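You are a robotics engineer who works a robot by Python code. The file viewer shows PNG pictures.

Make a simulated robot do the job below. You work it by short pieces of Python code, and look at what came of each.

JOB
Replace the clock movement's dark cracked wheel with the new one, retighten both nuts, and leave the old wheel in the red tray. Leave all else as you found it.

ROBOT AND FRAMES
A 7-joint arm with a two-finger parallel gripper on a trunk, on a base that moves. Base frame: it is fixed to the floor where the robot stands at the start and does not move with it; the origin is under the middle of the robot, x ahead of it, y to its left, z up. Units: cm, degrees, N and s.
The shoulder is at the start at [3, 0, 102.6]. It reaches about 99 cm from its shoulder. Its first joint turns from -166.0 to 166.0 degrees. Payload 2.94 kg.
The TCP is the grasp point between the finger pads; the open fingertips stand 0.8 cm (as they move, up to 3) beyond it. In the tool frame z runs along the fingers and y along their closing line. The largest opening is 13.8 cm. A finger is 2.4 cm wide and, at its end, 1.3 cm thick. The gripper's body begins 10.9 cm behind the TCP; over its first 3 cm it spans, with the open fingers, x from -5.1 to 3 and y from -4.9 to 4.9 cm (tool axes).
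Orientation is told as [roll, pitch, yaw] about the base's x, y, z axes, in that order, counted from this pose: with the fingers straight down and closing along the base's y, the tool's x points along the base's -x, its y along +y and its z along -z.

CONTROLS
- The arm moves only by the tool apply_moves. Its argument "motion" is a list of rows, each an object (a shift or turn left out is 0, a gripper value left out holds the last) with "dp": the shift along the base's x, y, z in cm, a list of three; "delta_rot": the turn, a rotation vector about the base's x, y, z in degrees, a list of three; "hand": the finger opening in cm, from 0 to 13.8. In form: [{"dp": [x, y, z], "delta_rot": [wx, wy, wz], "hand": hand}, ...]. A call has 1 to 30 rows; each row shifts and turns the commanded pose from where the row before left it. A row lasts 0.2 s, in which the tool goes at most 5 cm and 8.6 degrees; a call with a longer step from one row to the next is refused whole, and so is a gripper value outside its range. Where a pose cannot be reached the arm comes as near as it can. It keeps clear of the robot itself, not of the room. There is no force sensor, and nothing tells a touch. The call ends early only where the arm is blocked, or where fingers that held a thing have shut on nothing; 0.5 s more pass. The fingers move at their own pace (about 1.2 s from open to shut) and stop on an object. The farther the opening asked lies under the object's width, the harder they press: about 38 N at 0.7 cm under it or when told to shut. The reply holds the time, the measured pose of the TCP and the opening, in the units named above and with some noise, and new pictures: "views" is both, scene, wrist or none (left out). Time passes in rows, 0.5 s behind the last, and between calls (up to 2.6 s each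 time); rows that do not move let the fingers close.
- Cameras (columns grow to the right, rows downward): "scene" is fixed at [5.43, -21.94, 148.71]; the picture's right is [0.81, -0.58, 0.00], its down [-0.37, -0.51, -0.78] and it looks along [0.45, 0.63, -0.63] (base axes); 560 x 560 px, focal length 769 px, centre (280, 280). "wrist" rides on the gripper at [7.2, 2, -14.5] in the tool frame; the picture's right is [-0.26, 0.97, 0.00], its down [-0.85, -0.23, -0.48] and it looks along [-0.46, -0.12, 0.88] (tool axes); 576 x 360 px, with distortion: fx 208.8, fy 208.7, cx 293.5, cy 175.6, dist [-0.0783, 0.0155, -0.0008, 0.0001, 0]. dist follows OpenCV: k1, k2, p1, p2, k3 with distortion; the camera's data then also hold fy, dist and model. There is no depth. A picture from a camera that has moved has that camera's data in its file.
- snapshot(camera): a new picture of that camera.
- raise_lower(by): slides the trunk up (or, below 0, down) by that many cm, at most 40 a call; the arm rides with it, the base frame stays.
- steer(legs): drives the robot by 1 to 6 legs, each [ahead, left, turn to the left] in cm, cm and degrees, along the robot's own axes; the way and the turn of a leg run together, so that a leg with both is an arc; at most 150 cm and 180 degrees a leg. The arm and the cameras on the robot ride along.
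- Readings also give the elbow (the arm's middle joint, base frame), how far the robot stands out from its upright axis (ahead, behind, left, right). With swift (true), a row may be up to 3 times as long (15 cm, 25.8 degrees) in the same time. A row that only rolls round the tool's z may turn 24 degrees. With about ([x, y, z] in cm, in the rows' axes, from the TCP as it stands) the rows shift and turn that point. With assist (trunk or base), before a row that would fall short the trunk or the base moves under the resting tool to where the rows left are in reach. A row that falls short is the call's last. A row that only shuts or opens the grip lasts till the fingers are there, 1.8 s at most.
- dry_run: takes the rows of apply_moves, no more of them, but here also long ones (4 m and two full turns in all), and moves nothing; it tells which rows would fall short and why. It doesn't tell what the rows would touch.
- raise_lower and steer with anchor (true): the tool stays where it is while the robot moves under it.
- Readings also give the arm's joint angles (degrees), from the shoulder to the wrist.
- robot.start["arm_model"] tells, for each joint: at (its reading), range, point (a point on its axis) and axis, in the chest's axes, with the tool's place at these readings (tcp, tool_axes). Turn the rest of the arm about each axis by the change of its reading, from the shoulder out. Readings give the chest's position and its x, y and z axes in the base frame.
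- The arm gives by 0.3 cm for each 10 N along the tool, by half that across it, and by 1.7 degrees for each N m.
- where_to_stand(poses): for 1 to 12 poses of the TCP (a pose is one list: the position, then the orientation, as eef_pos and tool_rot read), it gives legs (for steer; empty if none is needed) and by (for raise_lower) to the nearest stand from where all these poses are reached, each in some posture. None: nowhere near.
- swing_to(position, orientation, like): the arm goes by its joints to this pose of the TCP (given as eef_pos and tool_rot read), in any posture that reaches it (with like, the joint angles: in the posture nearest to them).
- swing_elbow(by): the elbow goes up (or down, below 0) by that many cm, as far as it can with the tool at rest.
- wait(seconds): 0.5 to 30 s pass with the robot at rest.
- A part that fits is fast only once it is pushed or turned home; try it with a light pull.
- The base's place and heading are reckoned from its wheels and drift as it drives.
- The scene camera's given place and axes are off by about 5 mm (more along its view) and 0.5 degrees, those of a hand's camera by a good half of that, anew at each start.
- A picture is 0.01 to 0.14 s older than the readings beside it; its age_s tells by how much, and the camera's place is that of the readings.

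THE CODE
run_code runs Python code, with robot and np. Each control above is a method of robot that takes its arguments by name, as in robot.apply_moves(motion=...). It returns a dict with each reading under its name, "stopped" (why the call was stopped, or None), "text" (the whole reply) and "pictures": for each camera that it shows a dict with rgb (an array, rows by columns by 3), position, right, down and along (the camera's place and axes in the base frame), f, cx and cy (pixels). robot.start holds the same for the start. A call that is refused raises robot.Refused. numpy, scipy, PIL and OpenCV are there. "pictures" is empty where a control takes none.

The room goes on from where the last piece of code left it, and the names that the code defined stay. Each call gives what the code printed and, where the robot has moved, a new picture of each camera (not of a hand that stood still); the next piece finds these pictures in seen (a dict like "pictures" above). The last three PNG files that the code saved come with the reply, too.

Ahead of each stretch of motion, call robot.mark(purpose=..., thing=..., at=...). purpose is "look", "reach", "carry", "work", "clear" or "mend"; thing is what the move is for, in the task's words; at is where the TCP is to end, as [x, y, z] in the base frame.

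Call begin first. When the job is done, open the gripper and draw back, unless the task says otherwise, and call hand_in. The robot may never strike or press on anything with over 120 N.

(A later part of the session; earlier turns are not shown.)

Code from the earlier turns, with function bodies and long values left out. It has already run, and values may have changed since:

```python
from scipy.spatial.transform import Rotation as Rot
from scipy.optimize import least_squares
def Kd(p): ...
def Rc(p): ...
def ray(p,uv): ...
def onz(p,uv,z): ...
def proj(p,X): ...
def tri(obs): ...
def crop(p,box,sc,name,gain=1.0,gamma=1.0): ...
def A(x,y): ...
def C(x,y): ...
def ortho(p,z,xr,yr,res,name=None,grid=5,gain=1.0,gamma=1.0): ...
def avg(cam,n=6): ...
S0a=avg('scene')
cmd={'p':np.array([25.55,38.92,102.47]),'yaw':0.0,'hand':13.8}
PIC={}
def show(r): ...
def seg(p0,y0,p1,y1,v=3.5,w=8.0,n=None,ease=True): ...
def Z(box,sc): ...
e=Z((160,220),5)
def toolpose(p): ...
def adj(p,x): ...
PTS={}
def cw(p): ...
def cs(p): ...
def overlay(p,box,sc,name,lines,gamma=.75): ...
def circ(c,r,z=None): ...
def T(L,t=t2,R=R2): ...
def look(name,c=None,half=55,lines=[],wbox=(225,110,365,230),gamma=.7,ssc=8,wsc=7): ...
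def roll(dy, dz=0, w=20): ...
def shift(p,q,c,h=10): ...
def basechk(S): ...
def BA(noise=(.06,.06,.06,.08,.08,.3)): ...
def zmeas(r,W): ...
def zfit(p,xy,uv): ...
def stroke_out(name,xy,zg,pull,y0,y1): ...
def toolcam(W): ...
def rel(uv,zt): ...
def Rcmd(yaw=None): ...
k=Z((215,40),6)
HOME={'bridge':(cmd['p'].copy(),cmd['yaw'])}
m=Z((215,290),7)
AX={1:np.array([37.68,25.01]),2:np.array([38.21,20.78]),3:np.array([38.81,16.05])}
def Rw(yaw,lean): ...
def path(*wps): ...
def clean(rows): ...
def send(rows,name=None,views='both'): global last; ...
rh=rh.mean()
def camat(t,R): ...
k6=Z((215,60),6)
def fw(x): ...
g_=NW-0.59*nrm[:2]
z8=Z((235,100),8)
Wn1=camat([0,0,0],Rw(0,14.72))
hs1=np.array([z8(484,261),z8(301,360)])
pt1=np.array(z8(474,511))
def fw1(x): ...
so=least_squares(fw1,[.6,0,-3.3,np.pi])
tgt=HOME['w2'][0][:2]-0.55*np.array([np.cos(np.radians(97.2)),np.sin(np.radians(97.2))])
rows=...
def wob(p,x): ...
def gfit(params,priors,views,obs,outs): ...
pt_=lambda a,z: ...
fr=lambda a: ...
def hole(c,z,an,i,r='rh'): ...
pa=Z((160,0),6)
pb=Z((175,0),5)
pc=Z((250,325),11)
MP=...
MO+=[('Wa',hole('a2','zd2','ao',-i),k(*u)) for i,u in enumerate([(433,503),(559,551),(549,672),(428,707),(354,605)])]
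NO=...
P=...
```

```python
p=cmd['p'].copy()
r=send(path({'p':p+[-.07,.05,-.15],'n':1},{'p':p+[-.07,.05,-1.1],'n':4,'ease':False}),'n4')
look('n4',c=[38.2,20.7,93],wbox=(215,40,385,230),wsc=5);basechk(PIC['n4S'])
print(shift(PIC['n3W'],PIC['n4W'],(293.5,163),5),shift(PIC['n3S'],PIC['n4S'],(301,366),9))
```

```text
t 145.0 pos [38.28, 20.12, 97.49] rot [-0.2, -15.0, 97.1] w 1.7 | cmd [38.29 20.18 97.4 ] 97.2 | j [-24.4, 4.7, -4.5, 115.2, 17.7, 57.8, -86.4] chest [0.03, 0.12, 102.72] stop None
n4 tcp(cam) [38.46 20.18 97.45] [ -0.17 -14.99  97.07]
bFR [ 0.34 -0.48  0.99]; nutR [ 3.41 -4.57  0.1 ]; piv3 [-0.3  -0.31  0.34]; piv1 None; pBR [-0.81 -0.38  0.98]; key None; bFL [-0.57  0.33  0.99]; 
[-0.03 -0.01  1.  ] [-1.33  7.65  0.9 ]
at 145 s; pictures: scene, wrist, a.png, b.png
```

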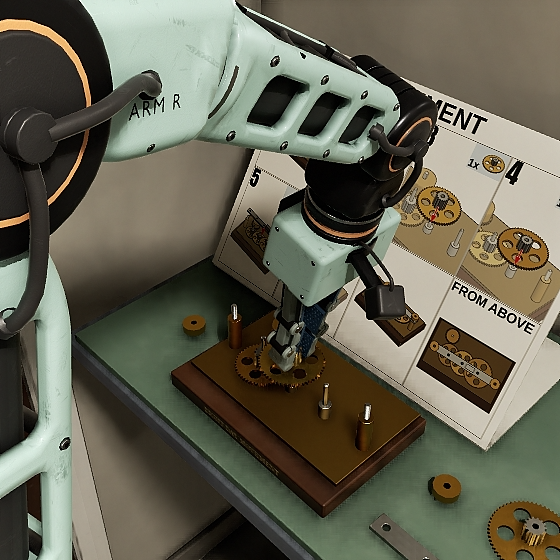

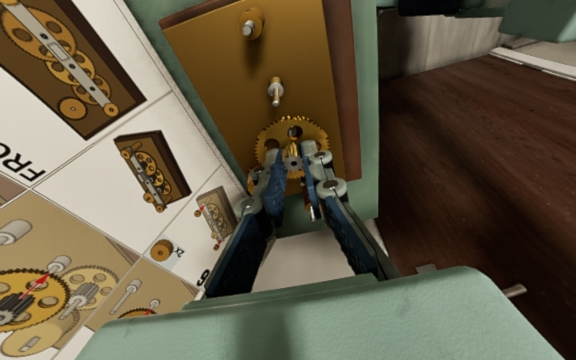

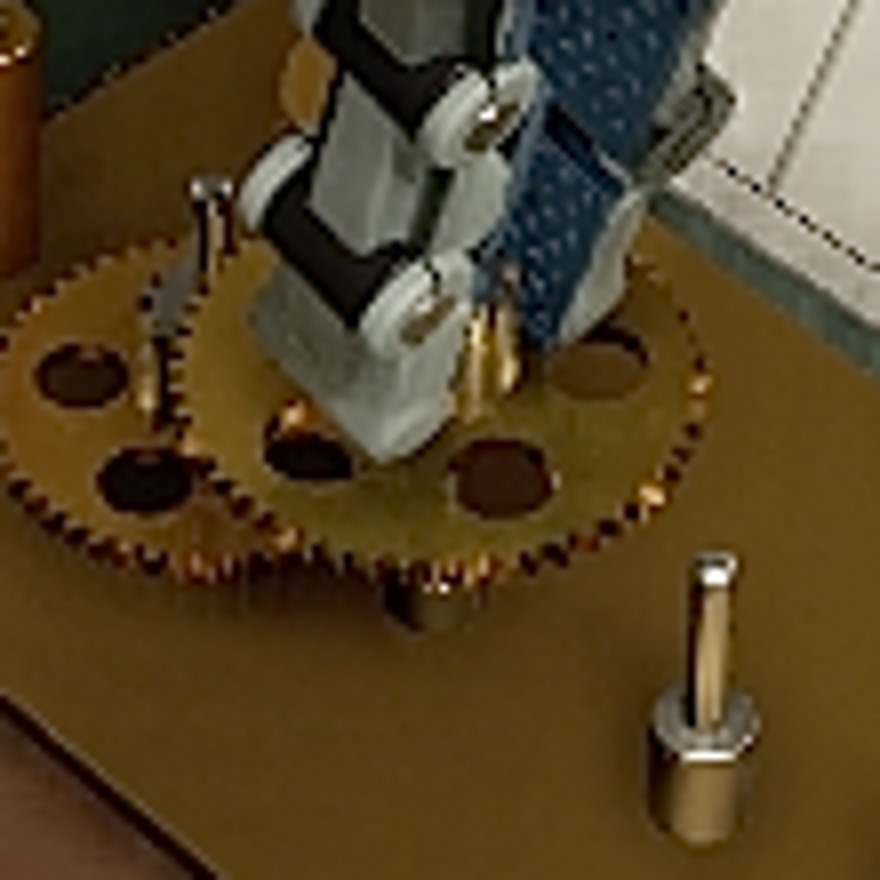

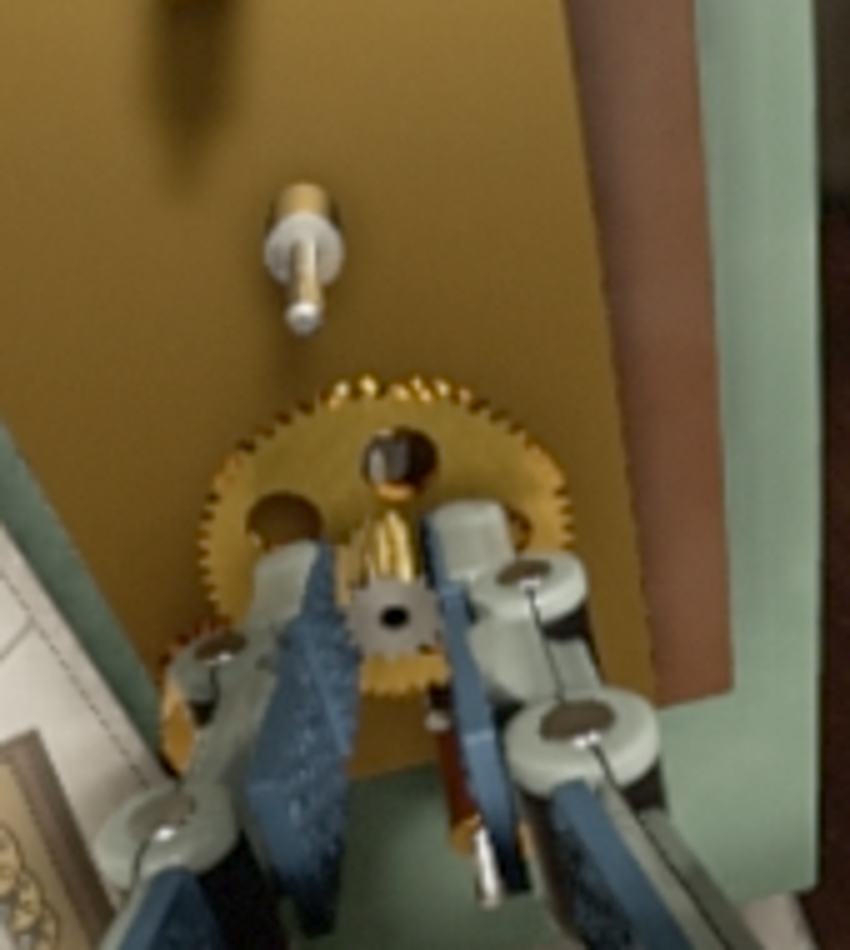

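```python
p=cmd['p'].copy()
r=send(path({'p':p+[0,0,-2.0],'n':5}),'n5')
look('n5',c=[38.2,20.7,93],wbox=(215,40,385,230),wsc=5);basechk(PIC['n5S'])
print(shift(PIC['n3W'],PIC['n5W'],(293.5,163),5))
```

```text
t 146.3 pos [38.2, 20.21, 95.52] rot [-0.2, -15.0, 97.1] w 1.7 | cmd [38.29 20.18 95.4 ] 97.2 | j [-24.2, 6.1, -4.3, 117.1, 18.5, 54.6, -87.7] chest [0.03, 0.11, 102.72] stop None
n5 tcp(cam) [38.44 20.33 95.45] [ -0.19 -14.98  97.13]
bFR [ 0.32 -0.48  0.99]; nutR [3.33 0.82 0.12]; piv3 [-0.31 -0.69  0.41]; piv1 None; pBR [-0.81 -0.39  0.98]; key [ 1.73 -1.56  0.62]; bFL [-0.59  0.32  0.99]; 
None
at 146 s; pictures: scene, wrist, a.png, b.png
```

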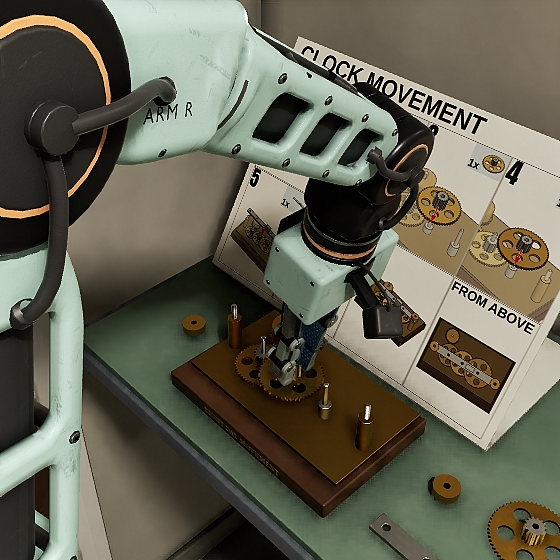

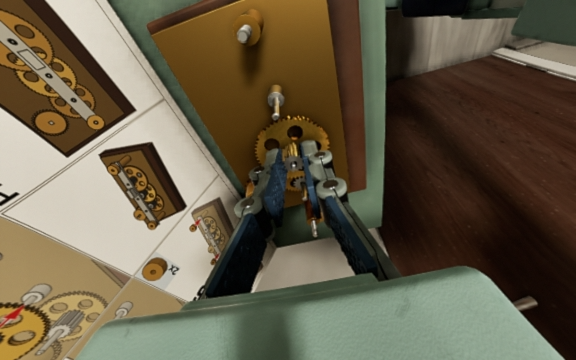

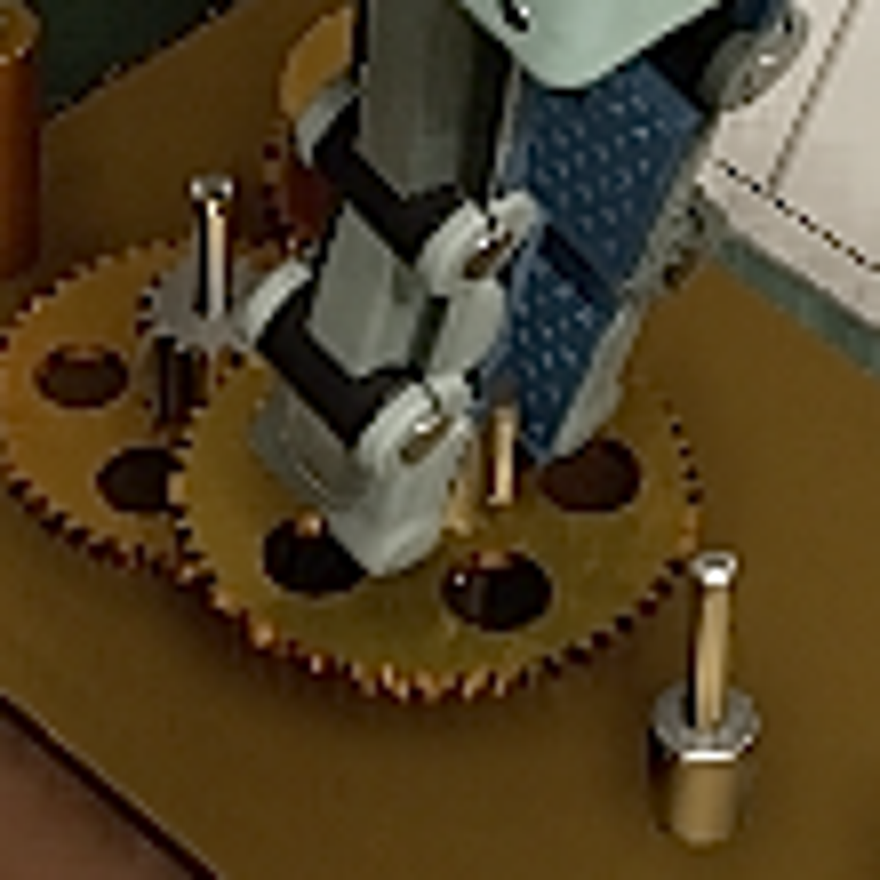

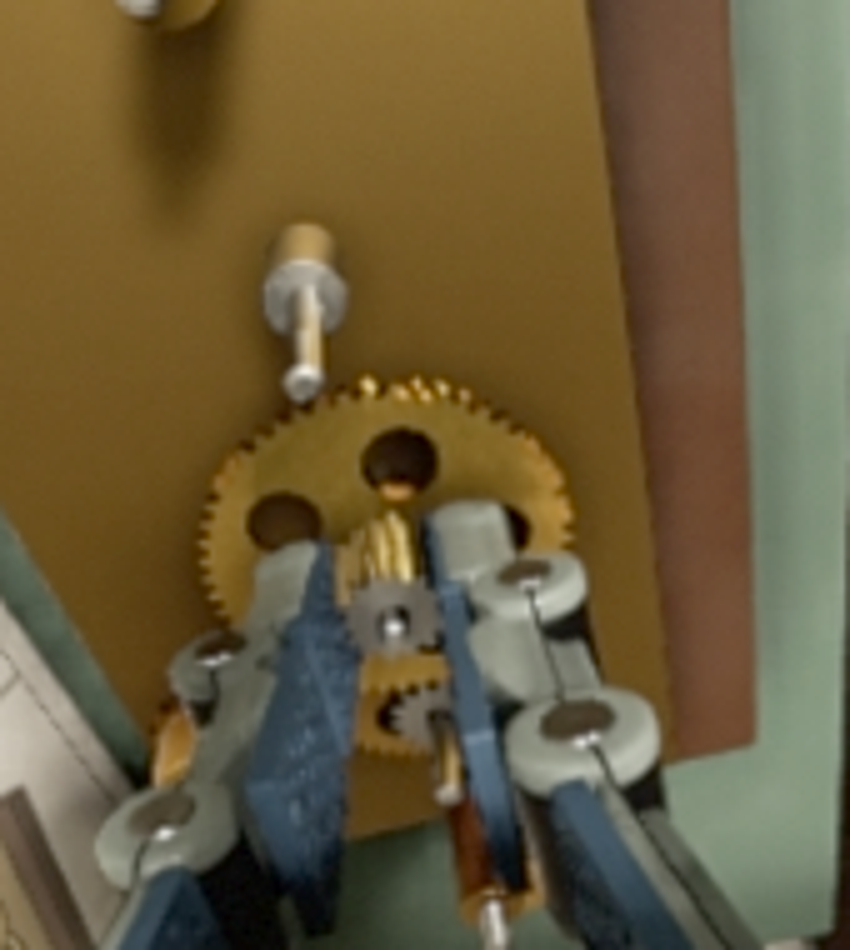

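```python
p=cmd['p'].copy()
robot.mark(purpose='work',thing='new wheel',at=[float(p[0]),float(p[1]),94.55])
r=send(path({'p':[p[0],p[1],94.22],'n':4}),'n6')
look('n6',c=[38.2,20.7,93],wbox=(215,40,385,230),wsc=5,lines=[circ(np.r_[P['a2'],P['zd2']],3.45)]);basechk(PIC['n6S'])
```

```text
t 147.3 pos [38.22, 20.18, 94.67] rot [-0.2, -15.0, 97.1] w 1.7 | cmd [38.29 20.18 94.22] 97.2 | j [-24.1, 6.9, -4.2, 117.9, 19.0, 53.2, -88.4] chest [-0.01, 0.09, 102.73] stop None
n6 tcp(cam) [38.34 20.18 94.61] [ -0.3  -15.02  97.01]
bFR [ 0.33 -0.5   0.99]; nutR [ 3.57 -1.02  0.13]; piv3 [-0.09 -0.63  0.36]; piv1 [-3.32 -1.    0.17]; pBR [-0.82 -0.35  0.98]; key [1.94 6.93 0.61]; bFL [-0.59  0.29  0.99];
at 147 s; pictures: scene, wrist, a.png, b.png
```

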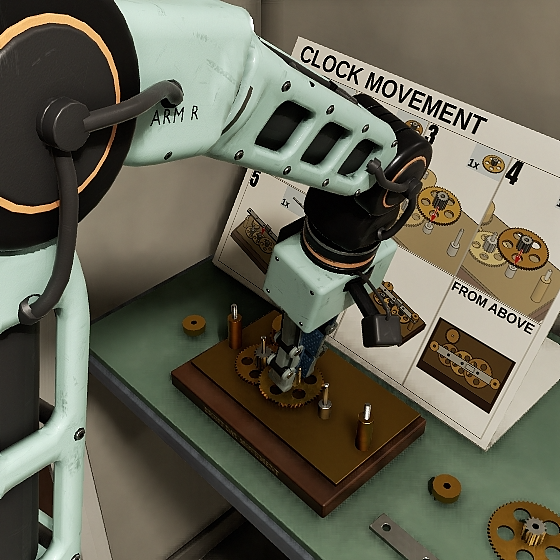

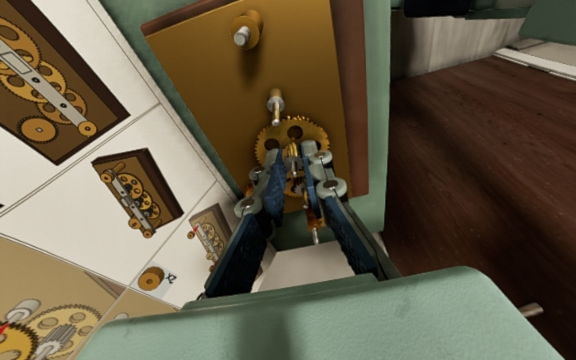

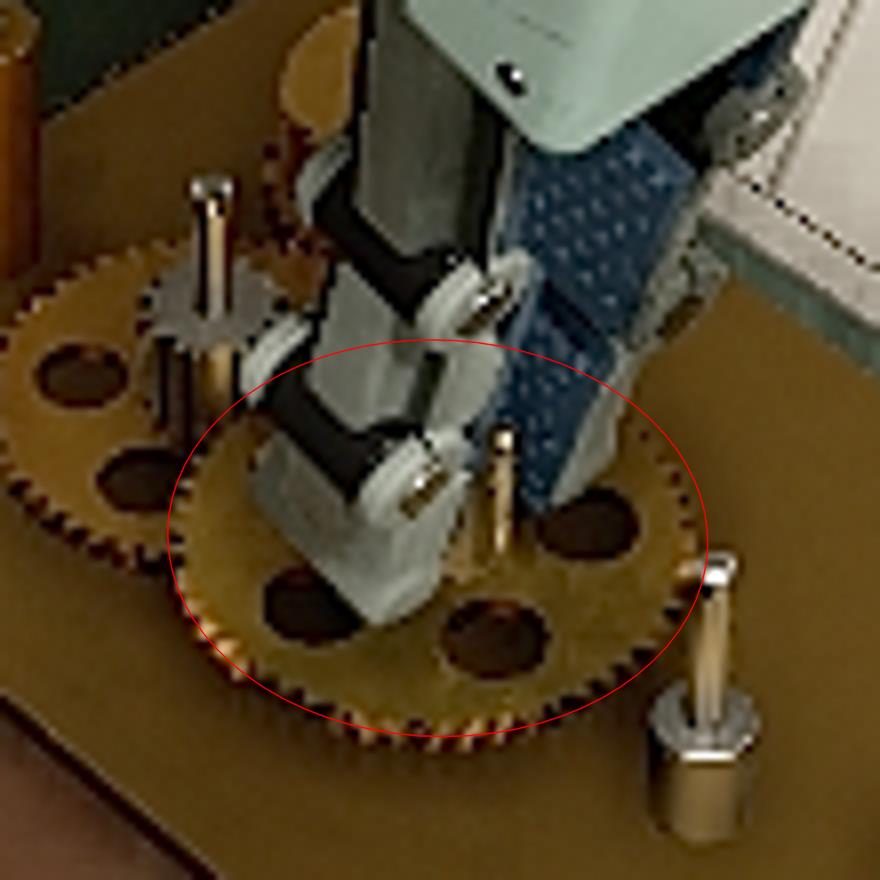

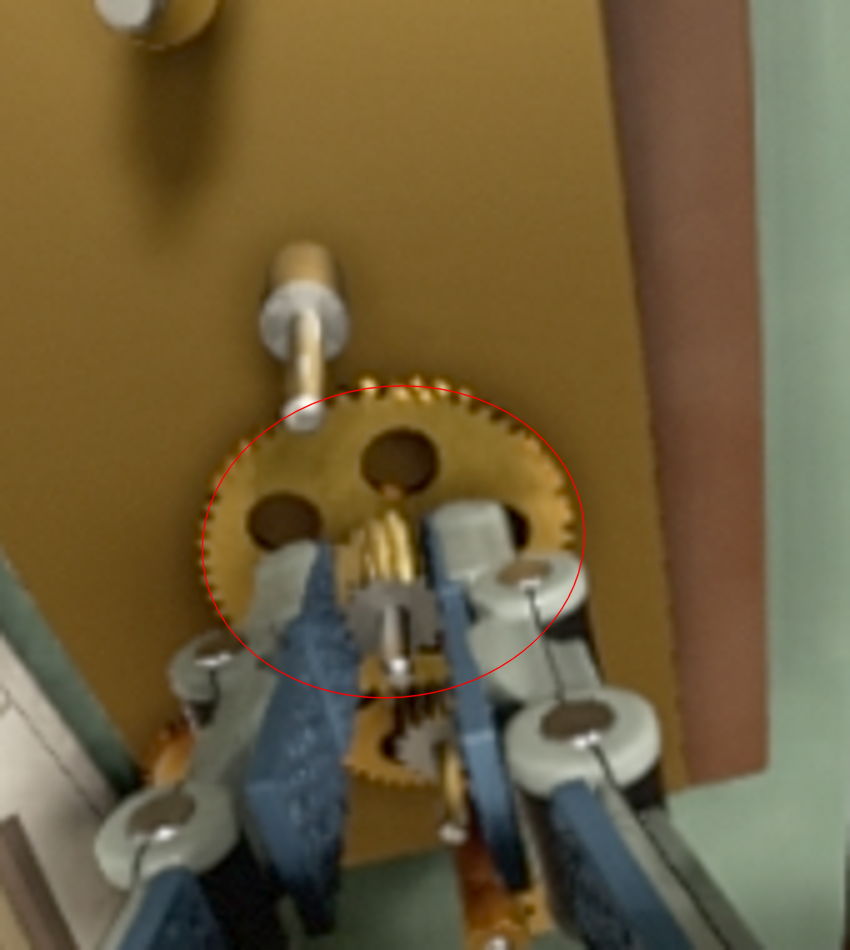

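```python
p=cmd['p'].copy()
robot.mark(purpose='clear',thing='new wheel',at=[float(p[0]),float(p[1]),100.3])
r=send([{'dp':[0,0,.36]},{'hand':3.8}],'n7',views='none')
r=send(path({'p':[p[0],p[1]-.3,100.6],'n':3}),'n8',views='none')
robot.mark(purpose='reach',thing='big wheel',at=[46.5,-4.5,90.65])
r=send(path({'p':[43.5,4,100.8],'lean':4,'n':5,'ease':False},{'p':[46.5,-4.5,96.3],'lean':0,'n':3},{'p':[46.5,-4.5,93.7],'n':3}),'w3g')
look('w3g',c=[38.2,20.7,93],wbox=(215,60,385,230),wsc=6);
```

```text
t 148.0 pos [38.3, 20.12, 94.64] rot [-0.2, -15.0, 97.1] w 3.74 | cmd [38.29 20.18 94.58] 97.2 | j [-24.0, 6.8, -4.2, 117.8, 19.0, 53.4, -88.3] chest [0.02, 0.11, 102.71] stop None
t 149.1 pos [38.23, 19.87, 100.77] rot [-0.3, -15.0, 97.1] w 3.74 | cmd [ 38.29  19.88 100.6 ] 97.2 | j [-23.7, 2.5, -4.2, 112.1, 16.6, 62.8, -84.9] chest [0.02, 0.11, 102.72] stop None
t 151.6 pos [46.38, -4.56, 93.79] rot [0.0, 0.2, 97.1] w 3.74 | cmd [46.5 -4.5 93.7] 97.2 | j [-11.5, 15.0, -20.1, 107.8, 5.8, 58.1, -108.2] chest [0.03, 0.11, 102.69] stop None
w3g tcp(cam) [46.56 -4.6  93.7 ] [-0.1   0.2  97.08]
at 152 s; pictures: scene, wrist, a.png, b.png
```

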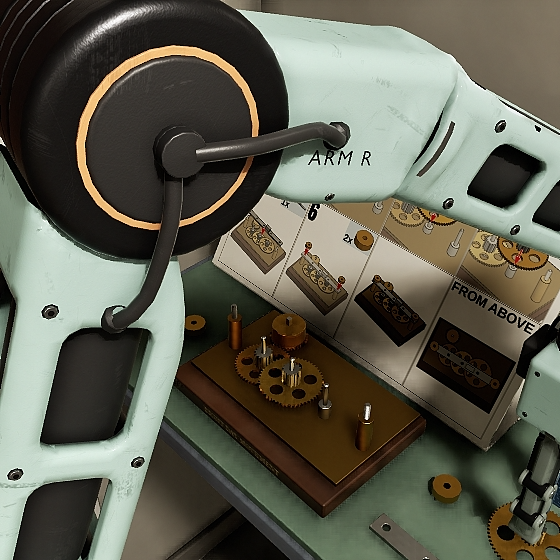

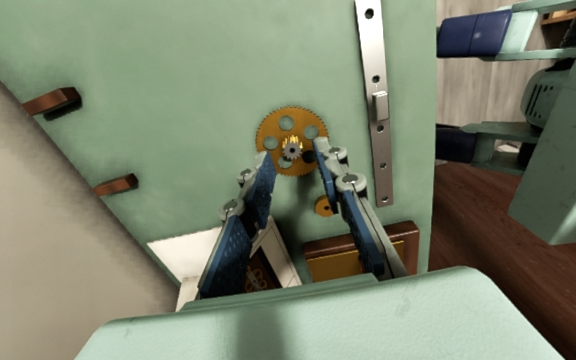

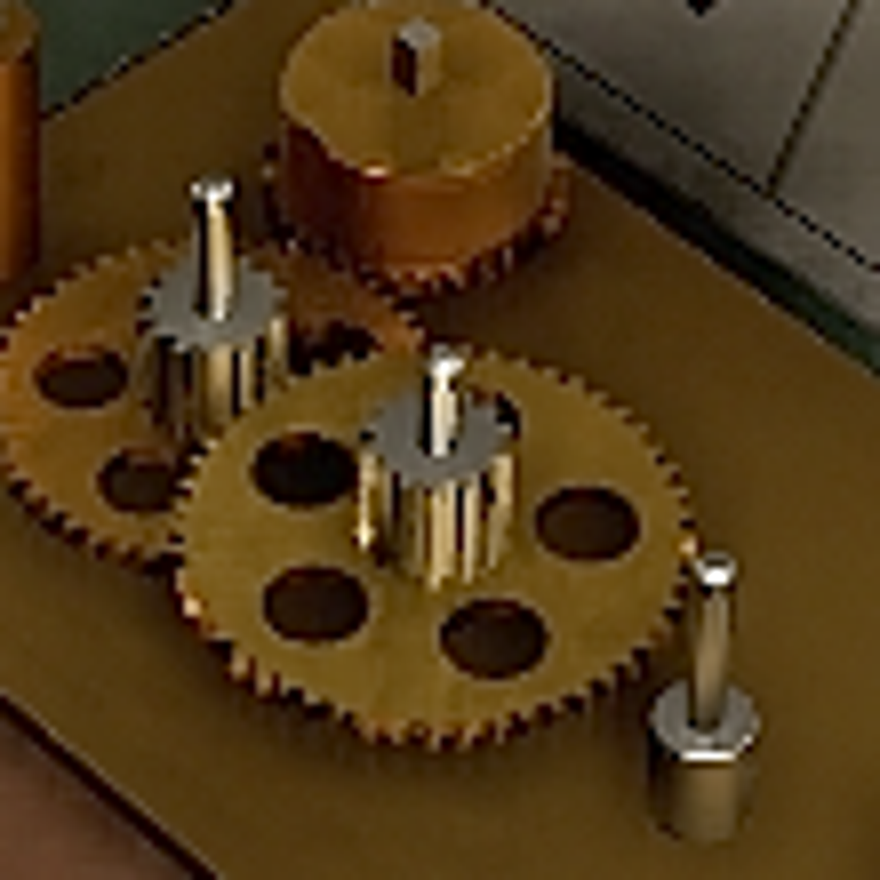

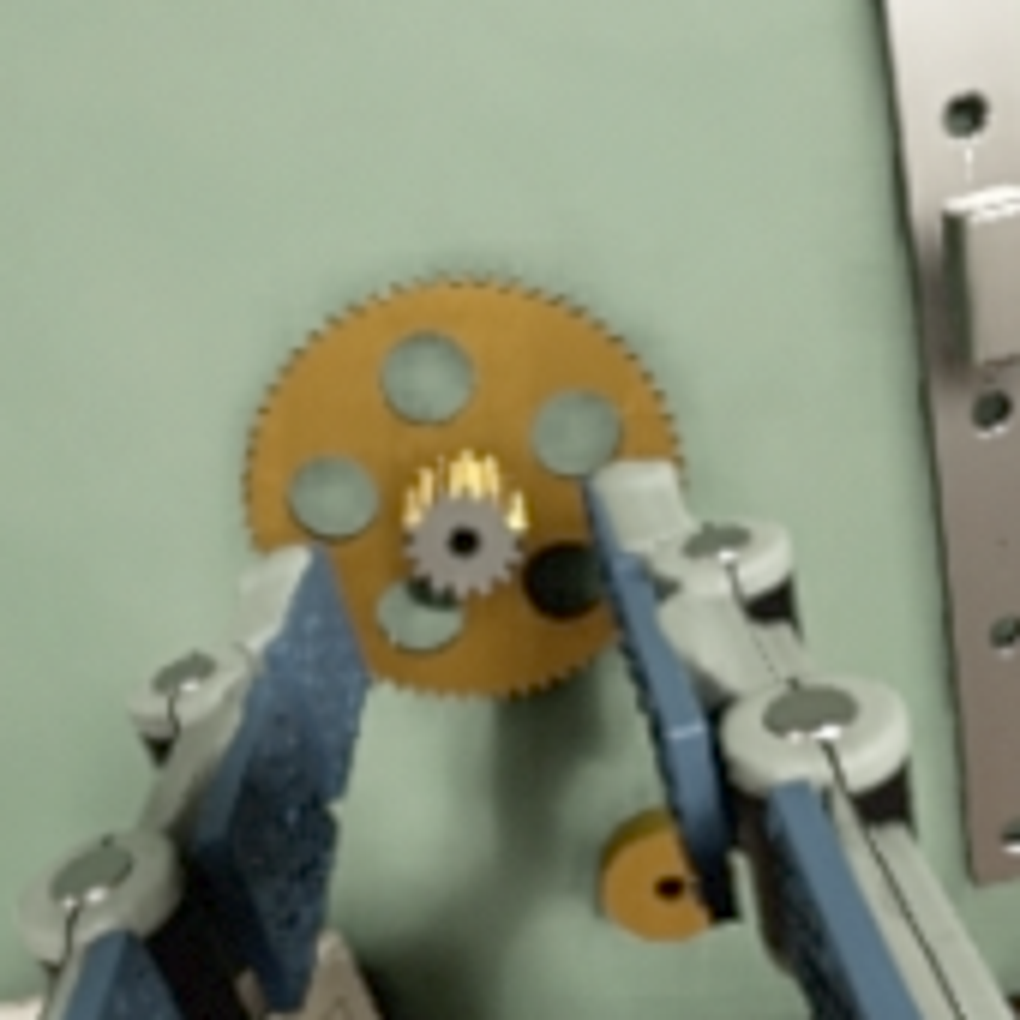

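```python
q=rel(k6(464,541),4.58);dxy=(Rcmd(97)@q)[:2];print(q,dxy);xy=cmd['p'][:2]+dxy
r=send(path({'p':[xy[0],xy[1],90.62],'v':1.3},{'hand':0.9}),'w3h')
print('in hand vs before',shift(PIC['w3cW'],r['pictures']['wrist'],(293.5,163),5))
assert 1.6<r['width']<1.9
robot.mark(purpose='carry',thing='big wheel',at=[38.82,16.05,95.2])
r=send(path({'p':[xy[0],xy[1],93.2],'n':2},{'p':[44.3,1.5,100.3],'n':3,'ease':False},{'p':[41.8,8,101.3],'n':2},{'p':[38.82,16.05,100.8],'n':4},{'p':[38.82,16.05,98.3],'n':4}),'w3i')
look('w3i',c=[38.8,16,93],wbox=(215,40,385,230),wsc=5)
for n,c_,h_ in [('pinion',(293.5,163),5),('hole',(286,128),10),('stud',(276,97),7),('pFR',(326,61),8),('pBR',(213,95),8),('bFL',(369,221),7)]: print(n,shift(PIC['w3cW'],PIC['w3iW'],c_,h_))
for n,c_,h_ in [('hole',(341,394),11),('finger',(322,385),8),('knuckle',(322,368),6)]: print('scene',n,shift(PIC['w3cS'],PIC['w3iS'],c_,h_))
```

```text
[-0.03 -0.12  4.58] [0.12 0.05]
t 153.2 pos [46.7, -4.39, 90.68] rot [0.1, 0.2, 97.1] w 1.76 | cmd [46.62 -4.45 90.62] 97.2 | j [-10.8, 17.7, -19.3, 109.7, 6.9, 53.7, -108.9] chest [0.02, 0.11, 102.69] stop None
in hand vs before [-0.17 -0.39  0.97]
t 156.6 pos [38.8, 16.07, 98.35] rot [-0.1, -0.4, 97.1] w 1.76 | cmd [38.82 16.05 98.3 ] 97.2 | j [-29.2, 4.7, -5.4, 112.0, 0.8, 63.2, -73.6] chest [0.03, 0.11, 102.69] stop None
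w3i tcp(cam) [38.78 16.09 98.27] [-0.15 -0.16 97.04]
pinion [-0.36 -0.53  1.  ]
hole [ 0.34 -1.21  0.93]
stud [-0.62 -0.92  0.98]
pFR [-0.63 -0.69  0.99]
pBR [ 0.02 -1.16  0.99]
bFL [-0.9  -1.27  1.  ]
scene hole [-0.14 -1.32  0.94]
scene finger [-0.88 -1.43  0.99]
scene knuckle [-0.93 -0.79  0.97]
at 157 s; pictures: scene, wrist, a.png, b.png
```

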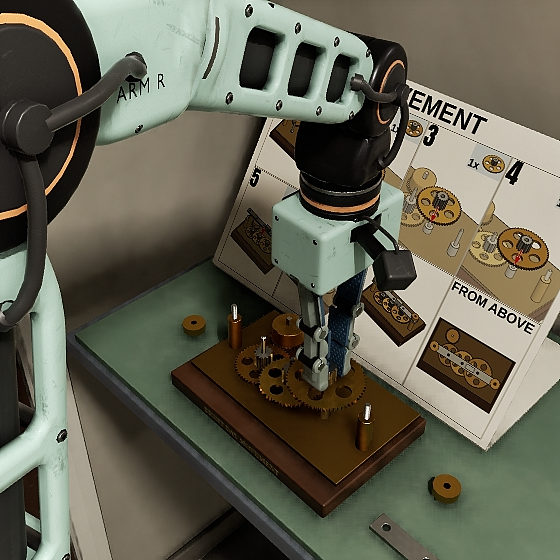

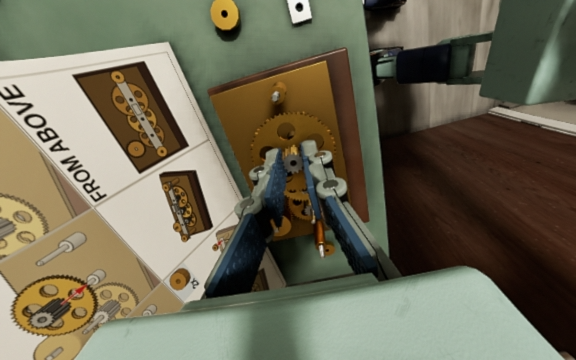

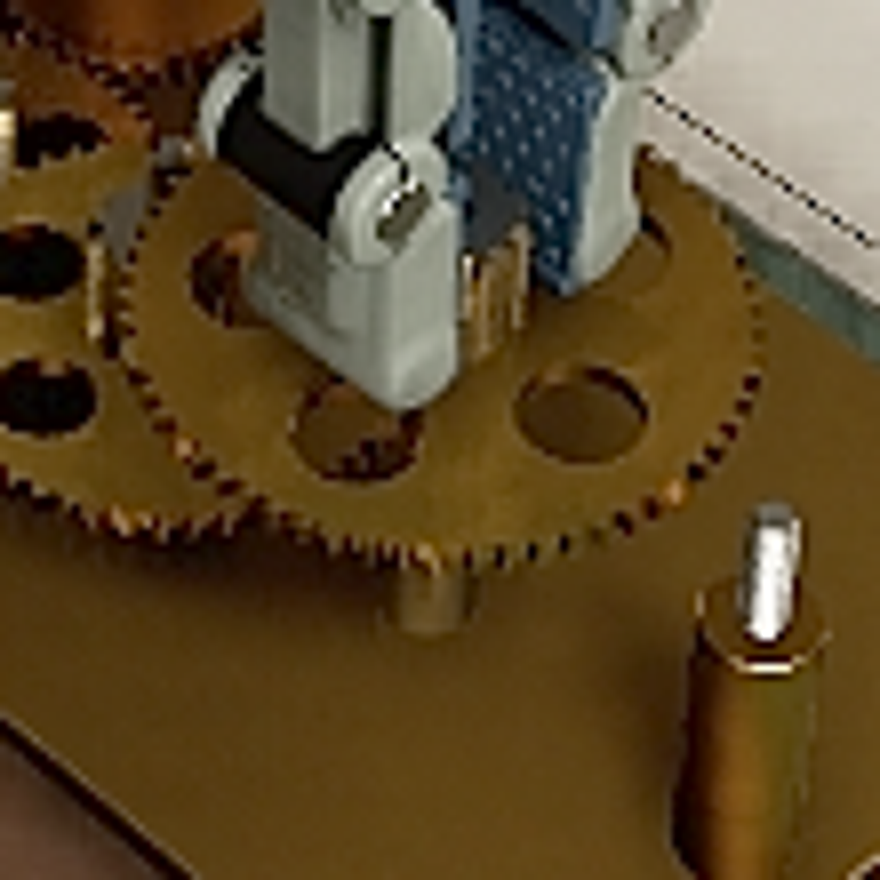

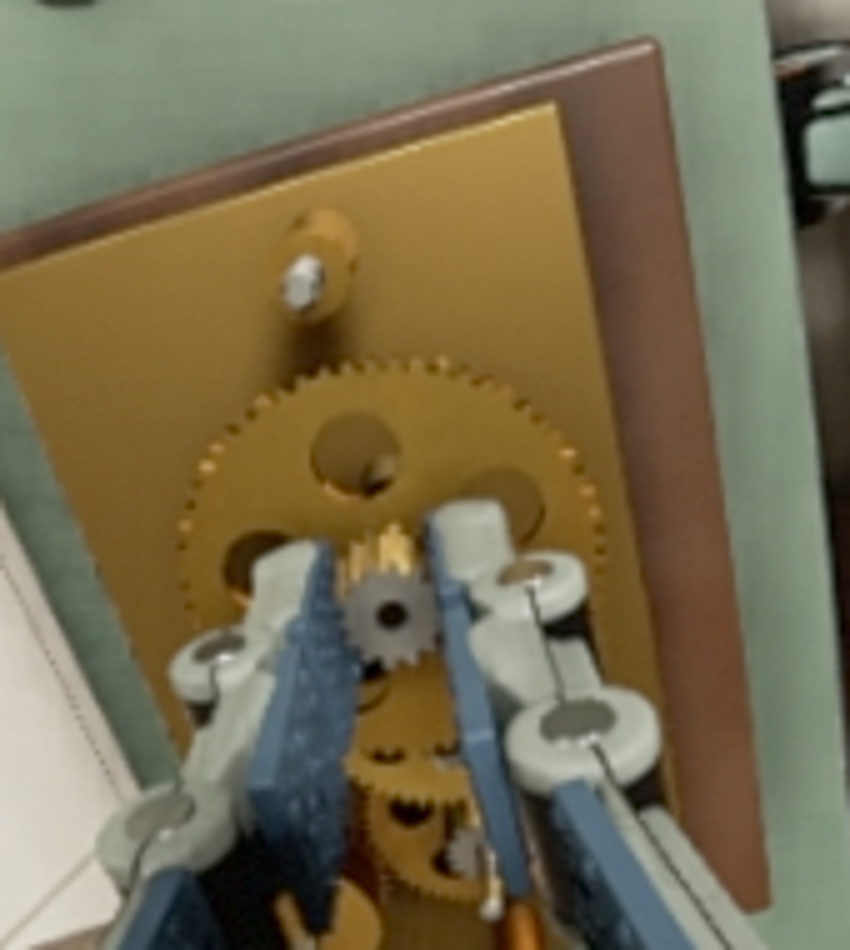

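```python
def lag(r): return zmeas(r,r['pictures']['wrist'])-cmd['p'][2]
r=send(path({'p':[38.82,16.04,97.2],'n':4,'ease':False}),'w3j');print('lag',lag(r),shift(PIC['w3iW'],r['pictures']['wrist'],(293.5,163),5))
if lag(r)<.2:
    r=send(path({'p':[38.82,16.04,96.0],'n':3}),'w3k');print('lag',lag(r))
    if lag(r)<.22:
        robot.mark(purpose='work',thing='big wheel',at=[38.82,16.04,95.15])
        r=send(path({'p':[38.82,16.04,94.8],'n':4}),'w3l');print('lag',lag(r))
look('w3l',c=[38.8,16,93],wbox=(215,40,385,230),wsc=5);basechk(PIC['w3lS'])
print(shift(PIC['w3bS'],PIC['w3lS'],(341,416),11))
```

```text
t 157.7 pos [38.73, 15.97, 97.28] rot [0.0, -0.4, 97.1] w 1.76 | cmd [38.82 16.04 97.2 ] 97.2 | j [-29.1, 5.4, -5.4, 113.1, 0.8, 61.4, -73.8] chest [0.03, 0.11, 102.69] stop None
lag 0.08318000749997623 [ 0.03 -0.    1.  ]
t 158.6 pos [38.78, 16.06, 96.17] rot [0.0, -0.3, 97.1] w 1.76 | cmd [38.82 16.04 96.  ] 97.2 | j [-29.0, 6.2, -5.3, 114.1, 0.9, 59.6, -73.8] chest [0.03, 0.11, 102.69] stop None
lag 0.14350461800000858
t 159.6 pos [38.83, 16.02, 95.19] rot [-0.1, -0.3, 97.1] w 1.76 | cmd [38.82 16.04 94.8 ] 97.2 | j [-28.9, 6.9, -5.3, 115.1, 1.0, 57.9, -74.0] chest [0.0, 0.1, 102.7] stop None
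lag 0.2940631345000213
w3l tcp(cam) [38.92 16.08 95.  ] [-0.19 -0.23 97.11]
bFR [ 0.36 -0.49  0.99]; nutR None; piv3 None; piv1 [-11.73 -20.69   0.2 ]; pBR [-0.75 -0.34  0.98]; key [-2.28 -9.99  0.67]; bFL [-0.58  0.3   0.99]; 
[0.14 0.13 0.99]
at 160 s; pictures: scene, wrist, a.png, b.png
```

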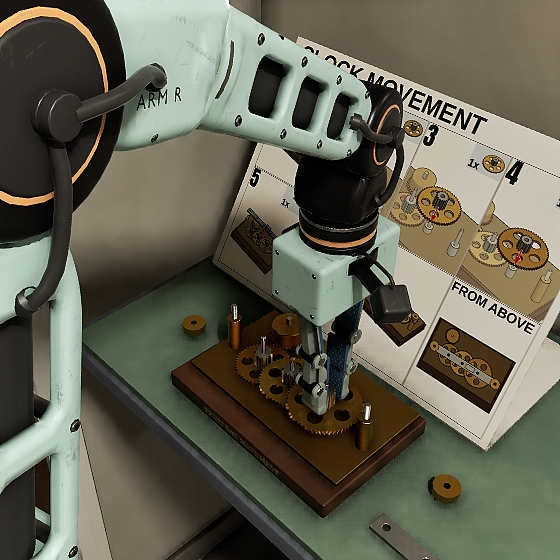

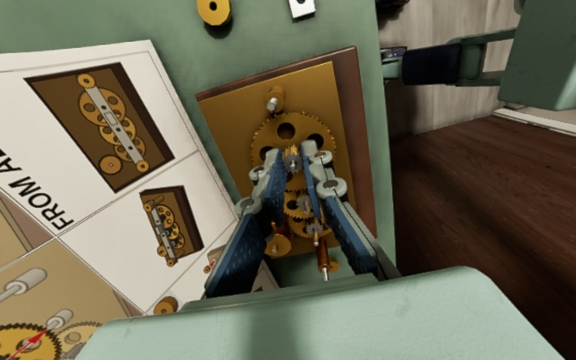

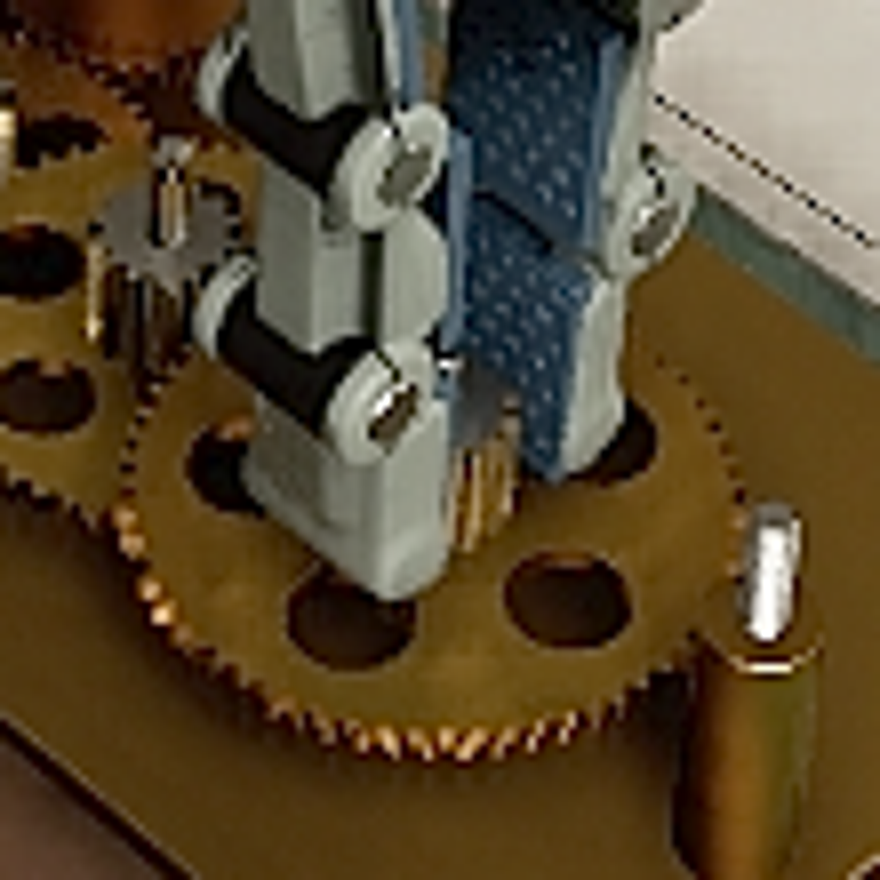

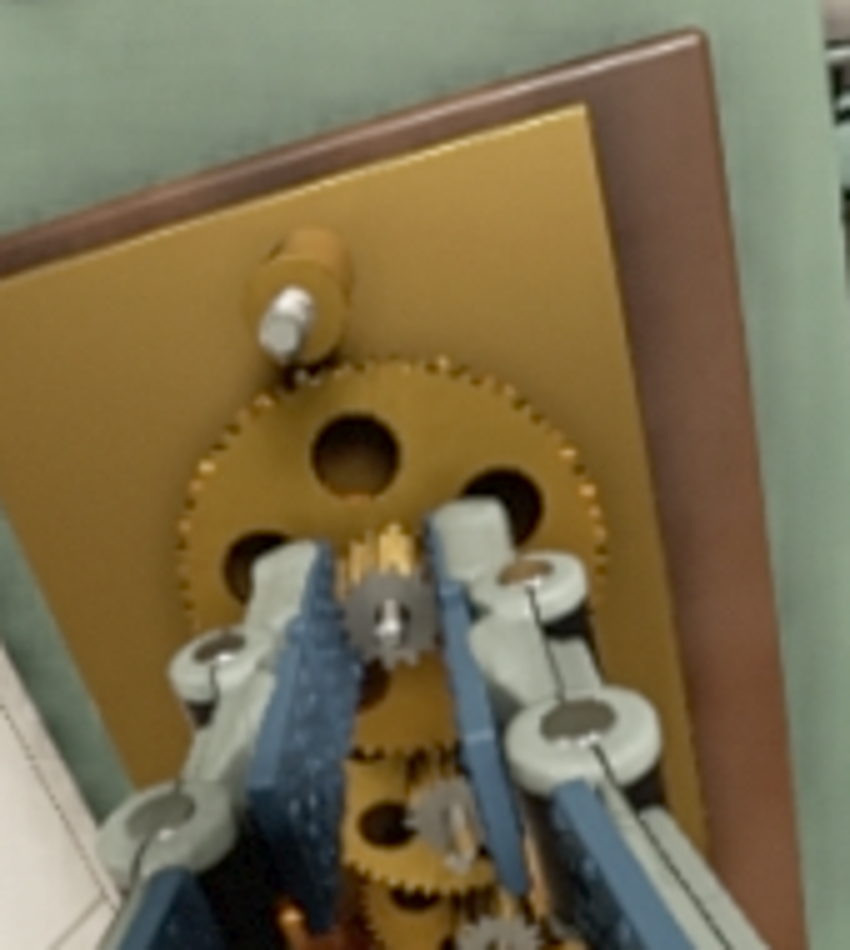

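```python
robot.mark(purpose='clear',thing='big wheel',at=[38.82,16.04,100.6])
r=send([{'dp':[0,0,.3]},{'hand':3.4}]+seg(np.array([38.82,16.04,95.1]),0,[38.82,16.04,100.6],0,n=3),'w3m',views='none')
robot.mark(purpose='reach',thing='bridge',at=[37.8,-7.35,90.8])
r=send(path({'p':[38.2,3,100.5],'n':4,'ease':False},{'p':[37.82,-7.35,96],'n':3},{'p':[37.82,-7.35,93.8],'n':3}),'b6')
look('b6',c=[38.3,20,93],half=85,ssc=6,wbox=(215,40,385,250),wsc=6);
```

```text
t 161.3 pos [38.7, 16.0, 100.7] rot [-0.1, -0.3, 97.1] w 3.38 | cmd [ 38.82  16.04 100.6 ] 97.2 | j [-28.7, 3.4, -4.8, 109.4, 0.5, 67.0, -73.4] chest [0.03, 0.11, 102.69] stop None
t 163.6 pos [37.86, -7.28, 93.97] rot [0.0, -0.2, 97.2] w 3.38 | cmd [37.82 -7.35 93.8 ] 97.2 | j [-9.6, 2.5, -22.1, 122.6, 1.3, 55.0, -110.4] chest [0.03, 0.11, 102.69] stop None
b6 tcp(cam) [37.88 -7.32 93.9 ] [-0.    0.   97.08]
at 164 s; pictures: scene, wrist, a.png, b.png
```

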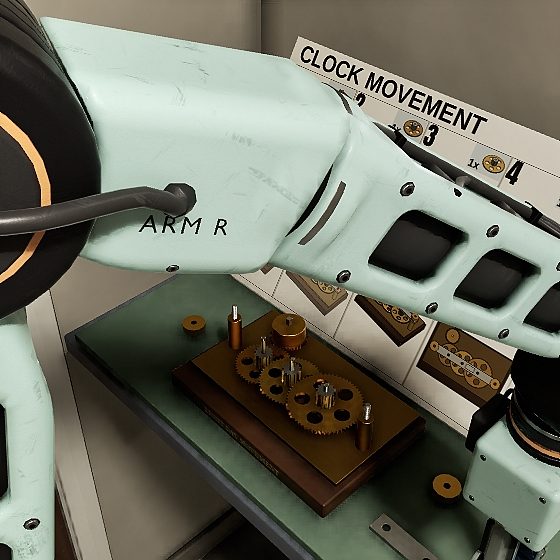

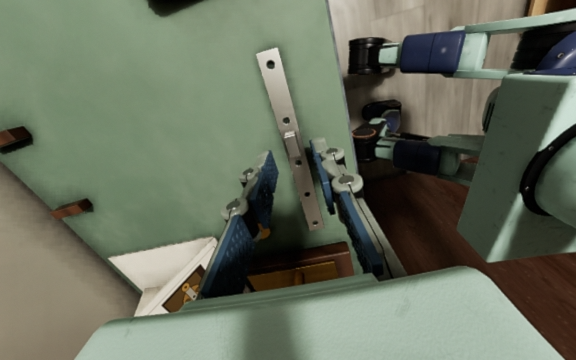

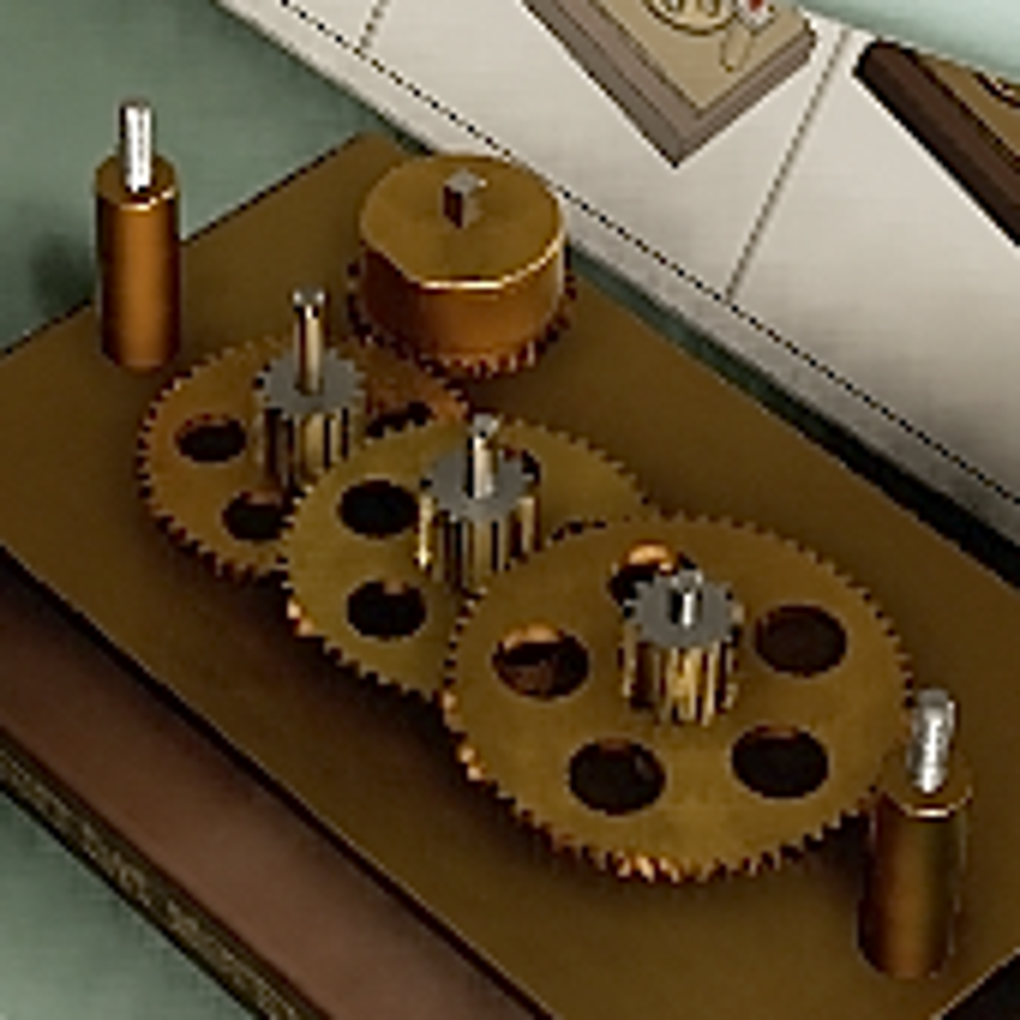

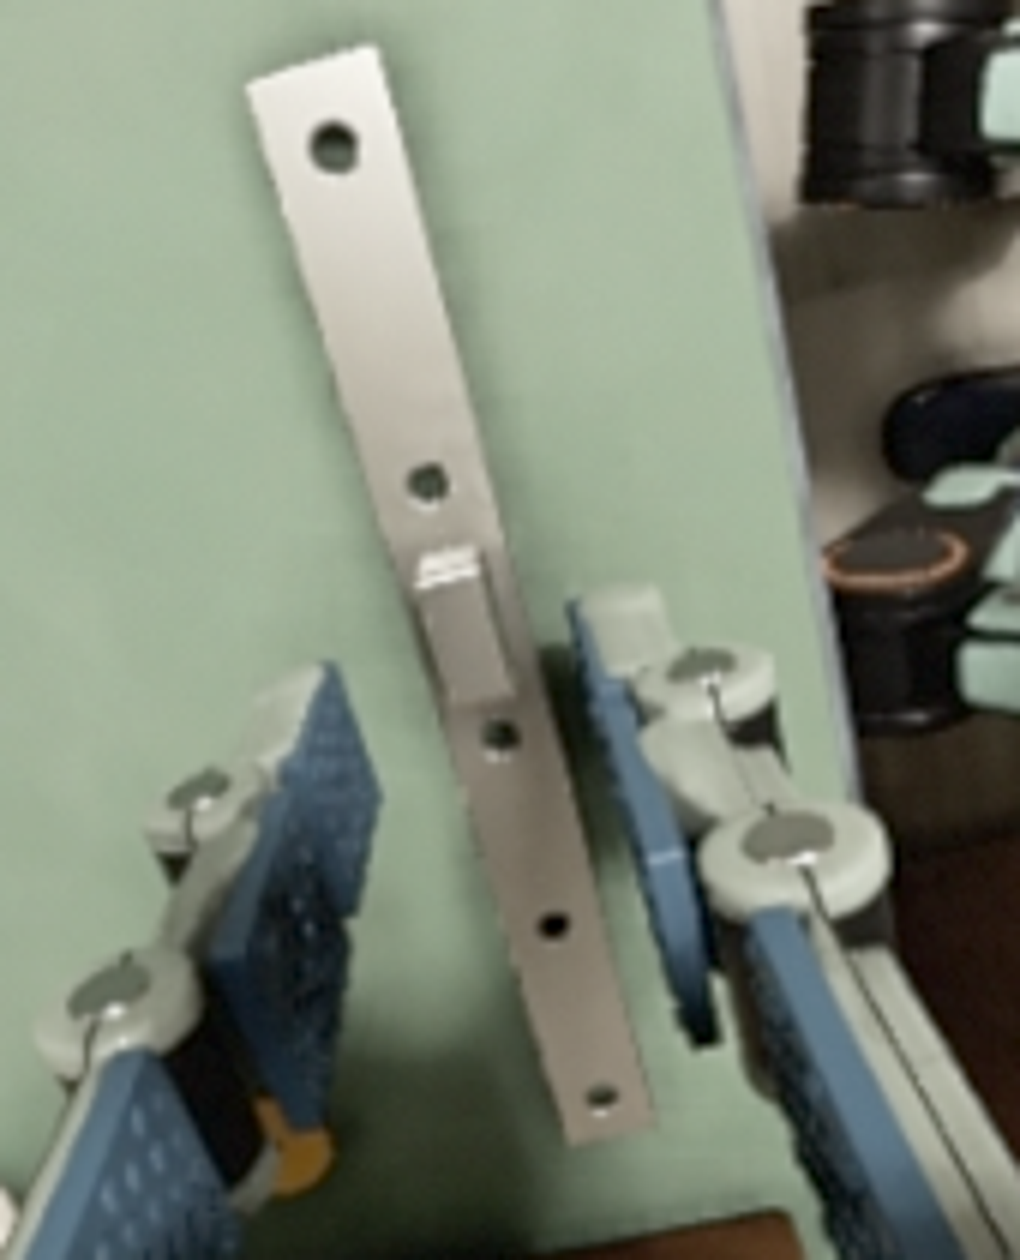

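```python
zt=93.93-90.82+3.0
Q=np.array([rel(k(*u),zt) for u in [(334,148),(428,483),(500,738),(553,926),(602,1099)]]);print(Q)
fit=np.polyfit(Q[:,0],Q[:,1],1);q=np.array([(Q[1,0]+Q[2,0])/2,fit[1],0]);print('angle',np.degrees(fit[0]),q)
xy=cmd['p'][:2]+(Rcmd(97.1)@q)[:2];print(xy)
r=send(path({'p':[xy[0],xy[1],90.8],'v':1.3,'yaw':97.2-float(np.degrees(fit[0]))},{'hand':0.0}),'b7')
for n,c_,h_ in [('holeR',(267,66),8),('hole3',(286,131),5),('holeL',(319,242),4)]: print(n,shift(PIC['b3W'],r['pictures']['wrist'],c_,h_))
assert 1.1<r['width']<1.3
robot.mark(purpose='carry',thing='bridge',at=[38.53,18.4,97.6])
r=send(path({'p':[xy[0],xy[1],93],'n':2},{'p':[37.9,-6.5,100.8],'n':3,'yaw':97.2},{'p':[38.53,18.4,101.2],'n':8},{'p':[38.53,18.4,99.85],'n':3}),'b8')
look('b8',c=[38.3,20,94.6],half=95,ssc=6,wbox=(215,20,385,260),wsc=5)
for n,c_,h_ in [('holeR',(267,66),8),('end',(262,50),9),('hole3',(286,131),5),('holeL',(319,242),5),('pFR',(320,37),8),('pBR',(208,70),8),('bFL',(365,204),7)]: print(n,shift(PIC['b2W'],PIC['b8W'],c_,h_))
for n,c_,h_ in [('holeL',(234,298),5),('hole1',(264,320),5),('hole3',(328,367),5),('holeR',(369,397),6)]: print('scene',n,shift(PIC['b2S'],PIC['b8S'],c_,h_))
```

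```text
[[  7.69  -0.01   6.11]
 [  2.55  -0.04   6.11]
 [ -2.21  -0.05   6.11]
 [ -6.4   -0.06   6.11]
 [-10.99  -0.06   6.11]]
angle 0.156890662017879 [ 0.17 -0.04  0.  ]
[37.88 -7.51]
t 165.2 pos [37.84, -7.42, 91.01] rot [0.0, -0.2, 97.2] w 1.19 | cmd [37.88 -7.51 90.8 ] 97.0 | j [-8.8, 5.7, -22.1, 125.1, 2.9, 49.8, -112.2] chest [0.02, 0.11, 102.69] stop None
holeR [0.74 0.82 1.  ]
hole3 [0.42 0.42 0.99]
holeL [-0.38  0.03  0.99]
t 168.8 pos [38.63, 18.41, 99.93] rot [0.0, -0.2, 97.2] w 1.19 | cmd [38.53 18.4  99.85] 97.2 | j [-27.2, 5.2, 0.3, 108.7, 0.1, 66.1, -69.8] chest [0.03, 0.12, 102.69] stop None
b8 tcp(cam) [38.64 18.31 99.86] [-0.06  0.13 97.2 ]
holeR [0.42 0.74 0.98]
end [3.21 0.15 0.99]
hole3 [0.9  0.03 0.94]
holeL [-0.49  0.32  0.98]
pFR [-0.99 -0.91  0.99]
pBR [-0.32 -1.4   0.98]
bFL [-1.36 -1.13  1.  ]
scene holeL [-1.58 -1.49  0.97]
scene hole1 [-1.89 -1.67  0.98]
scene hole3 None
scene holeR None
at 169 s; pictures: scene, wrist, a.png, b.png
```

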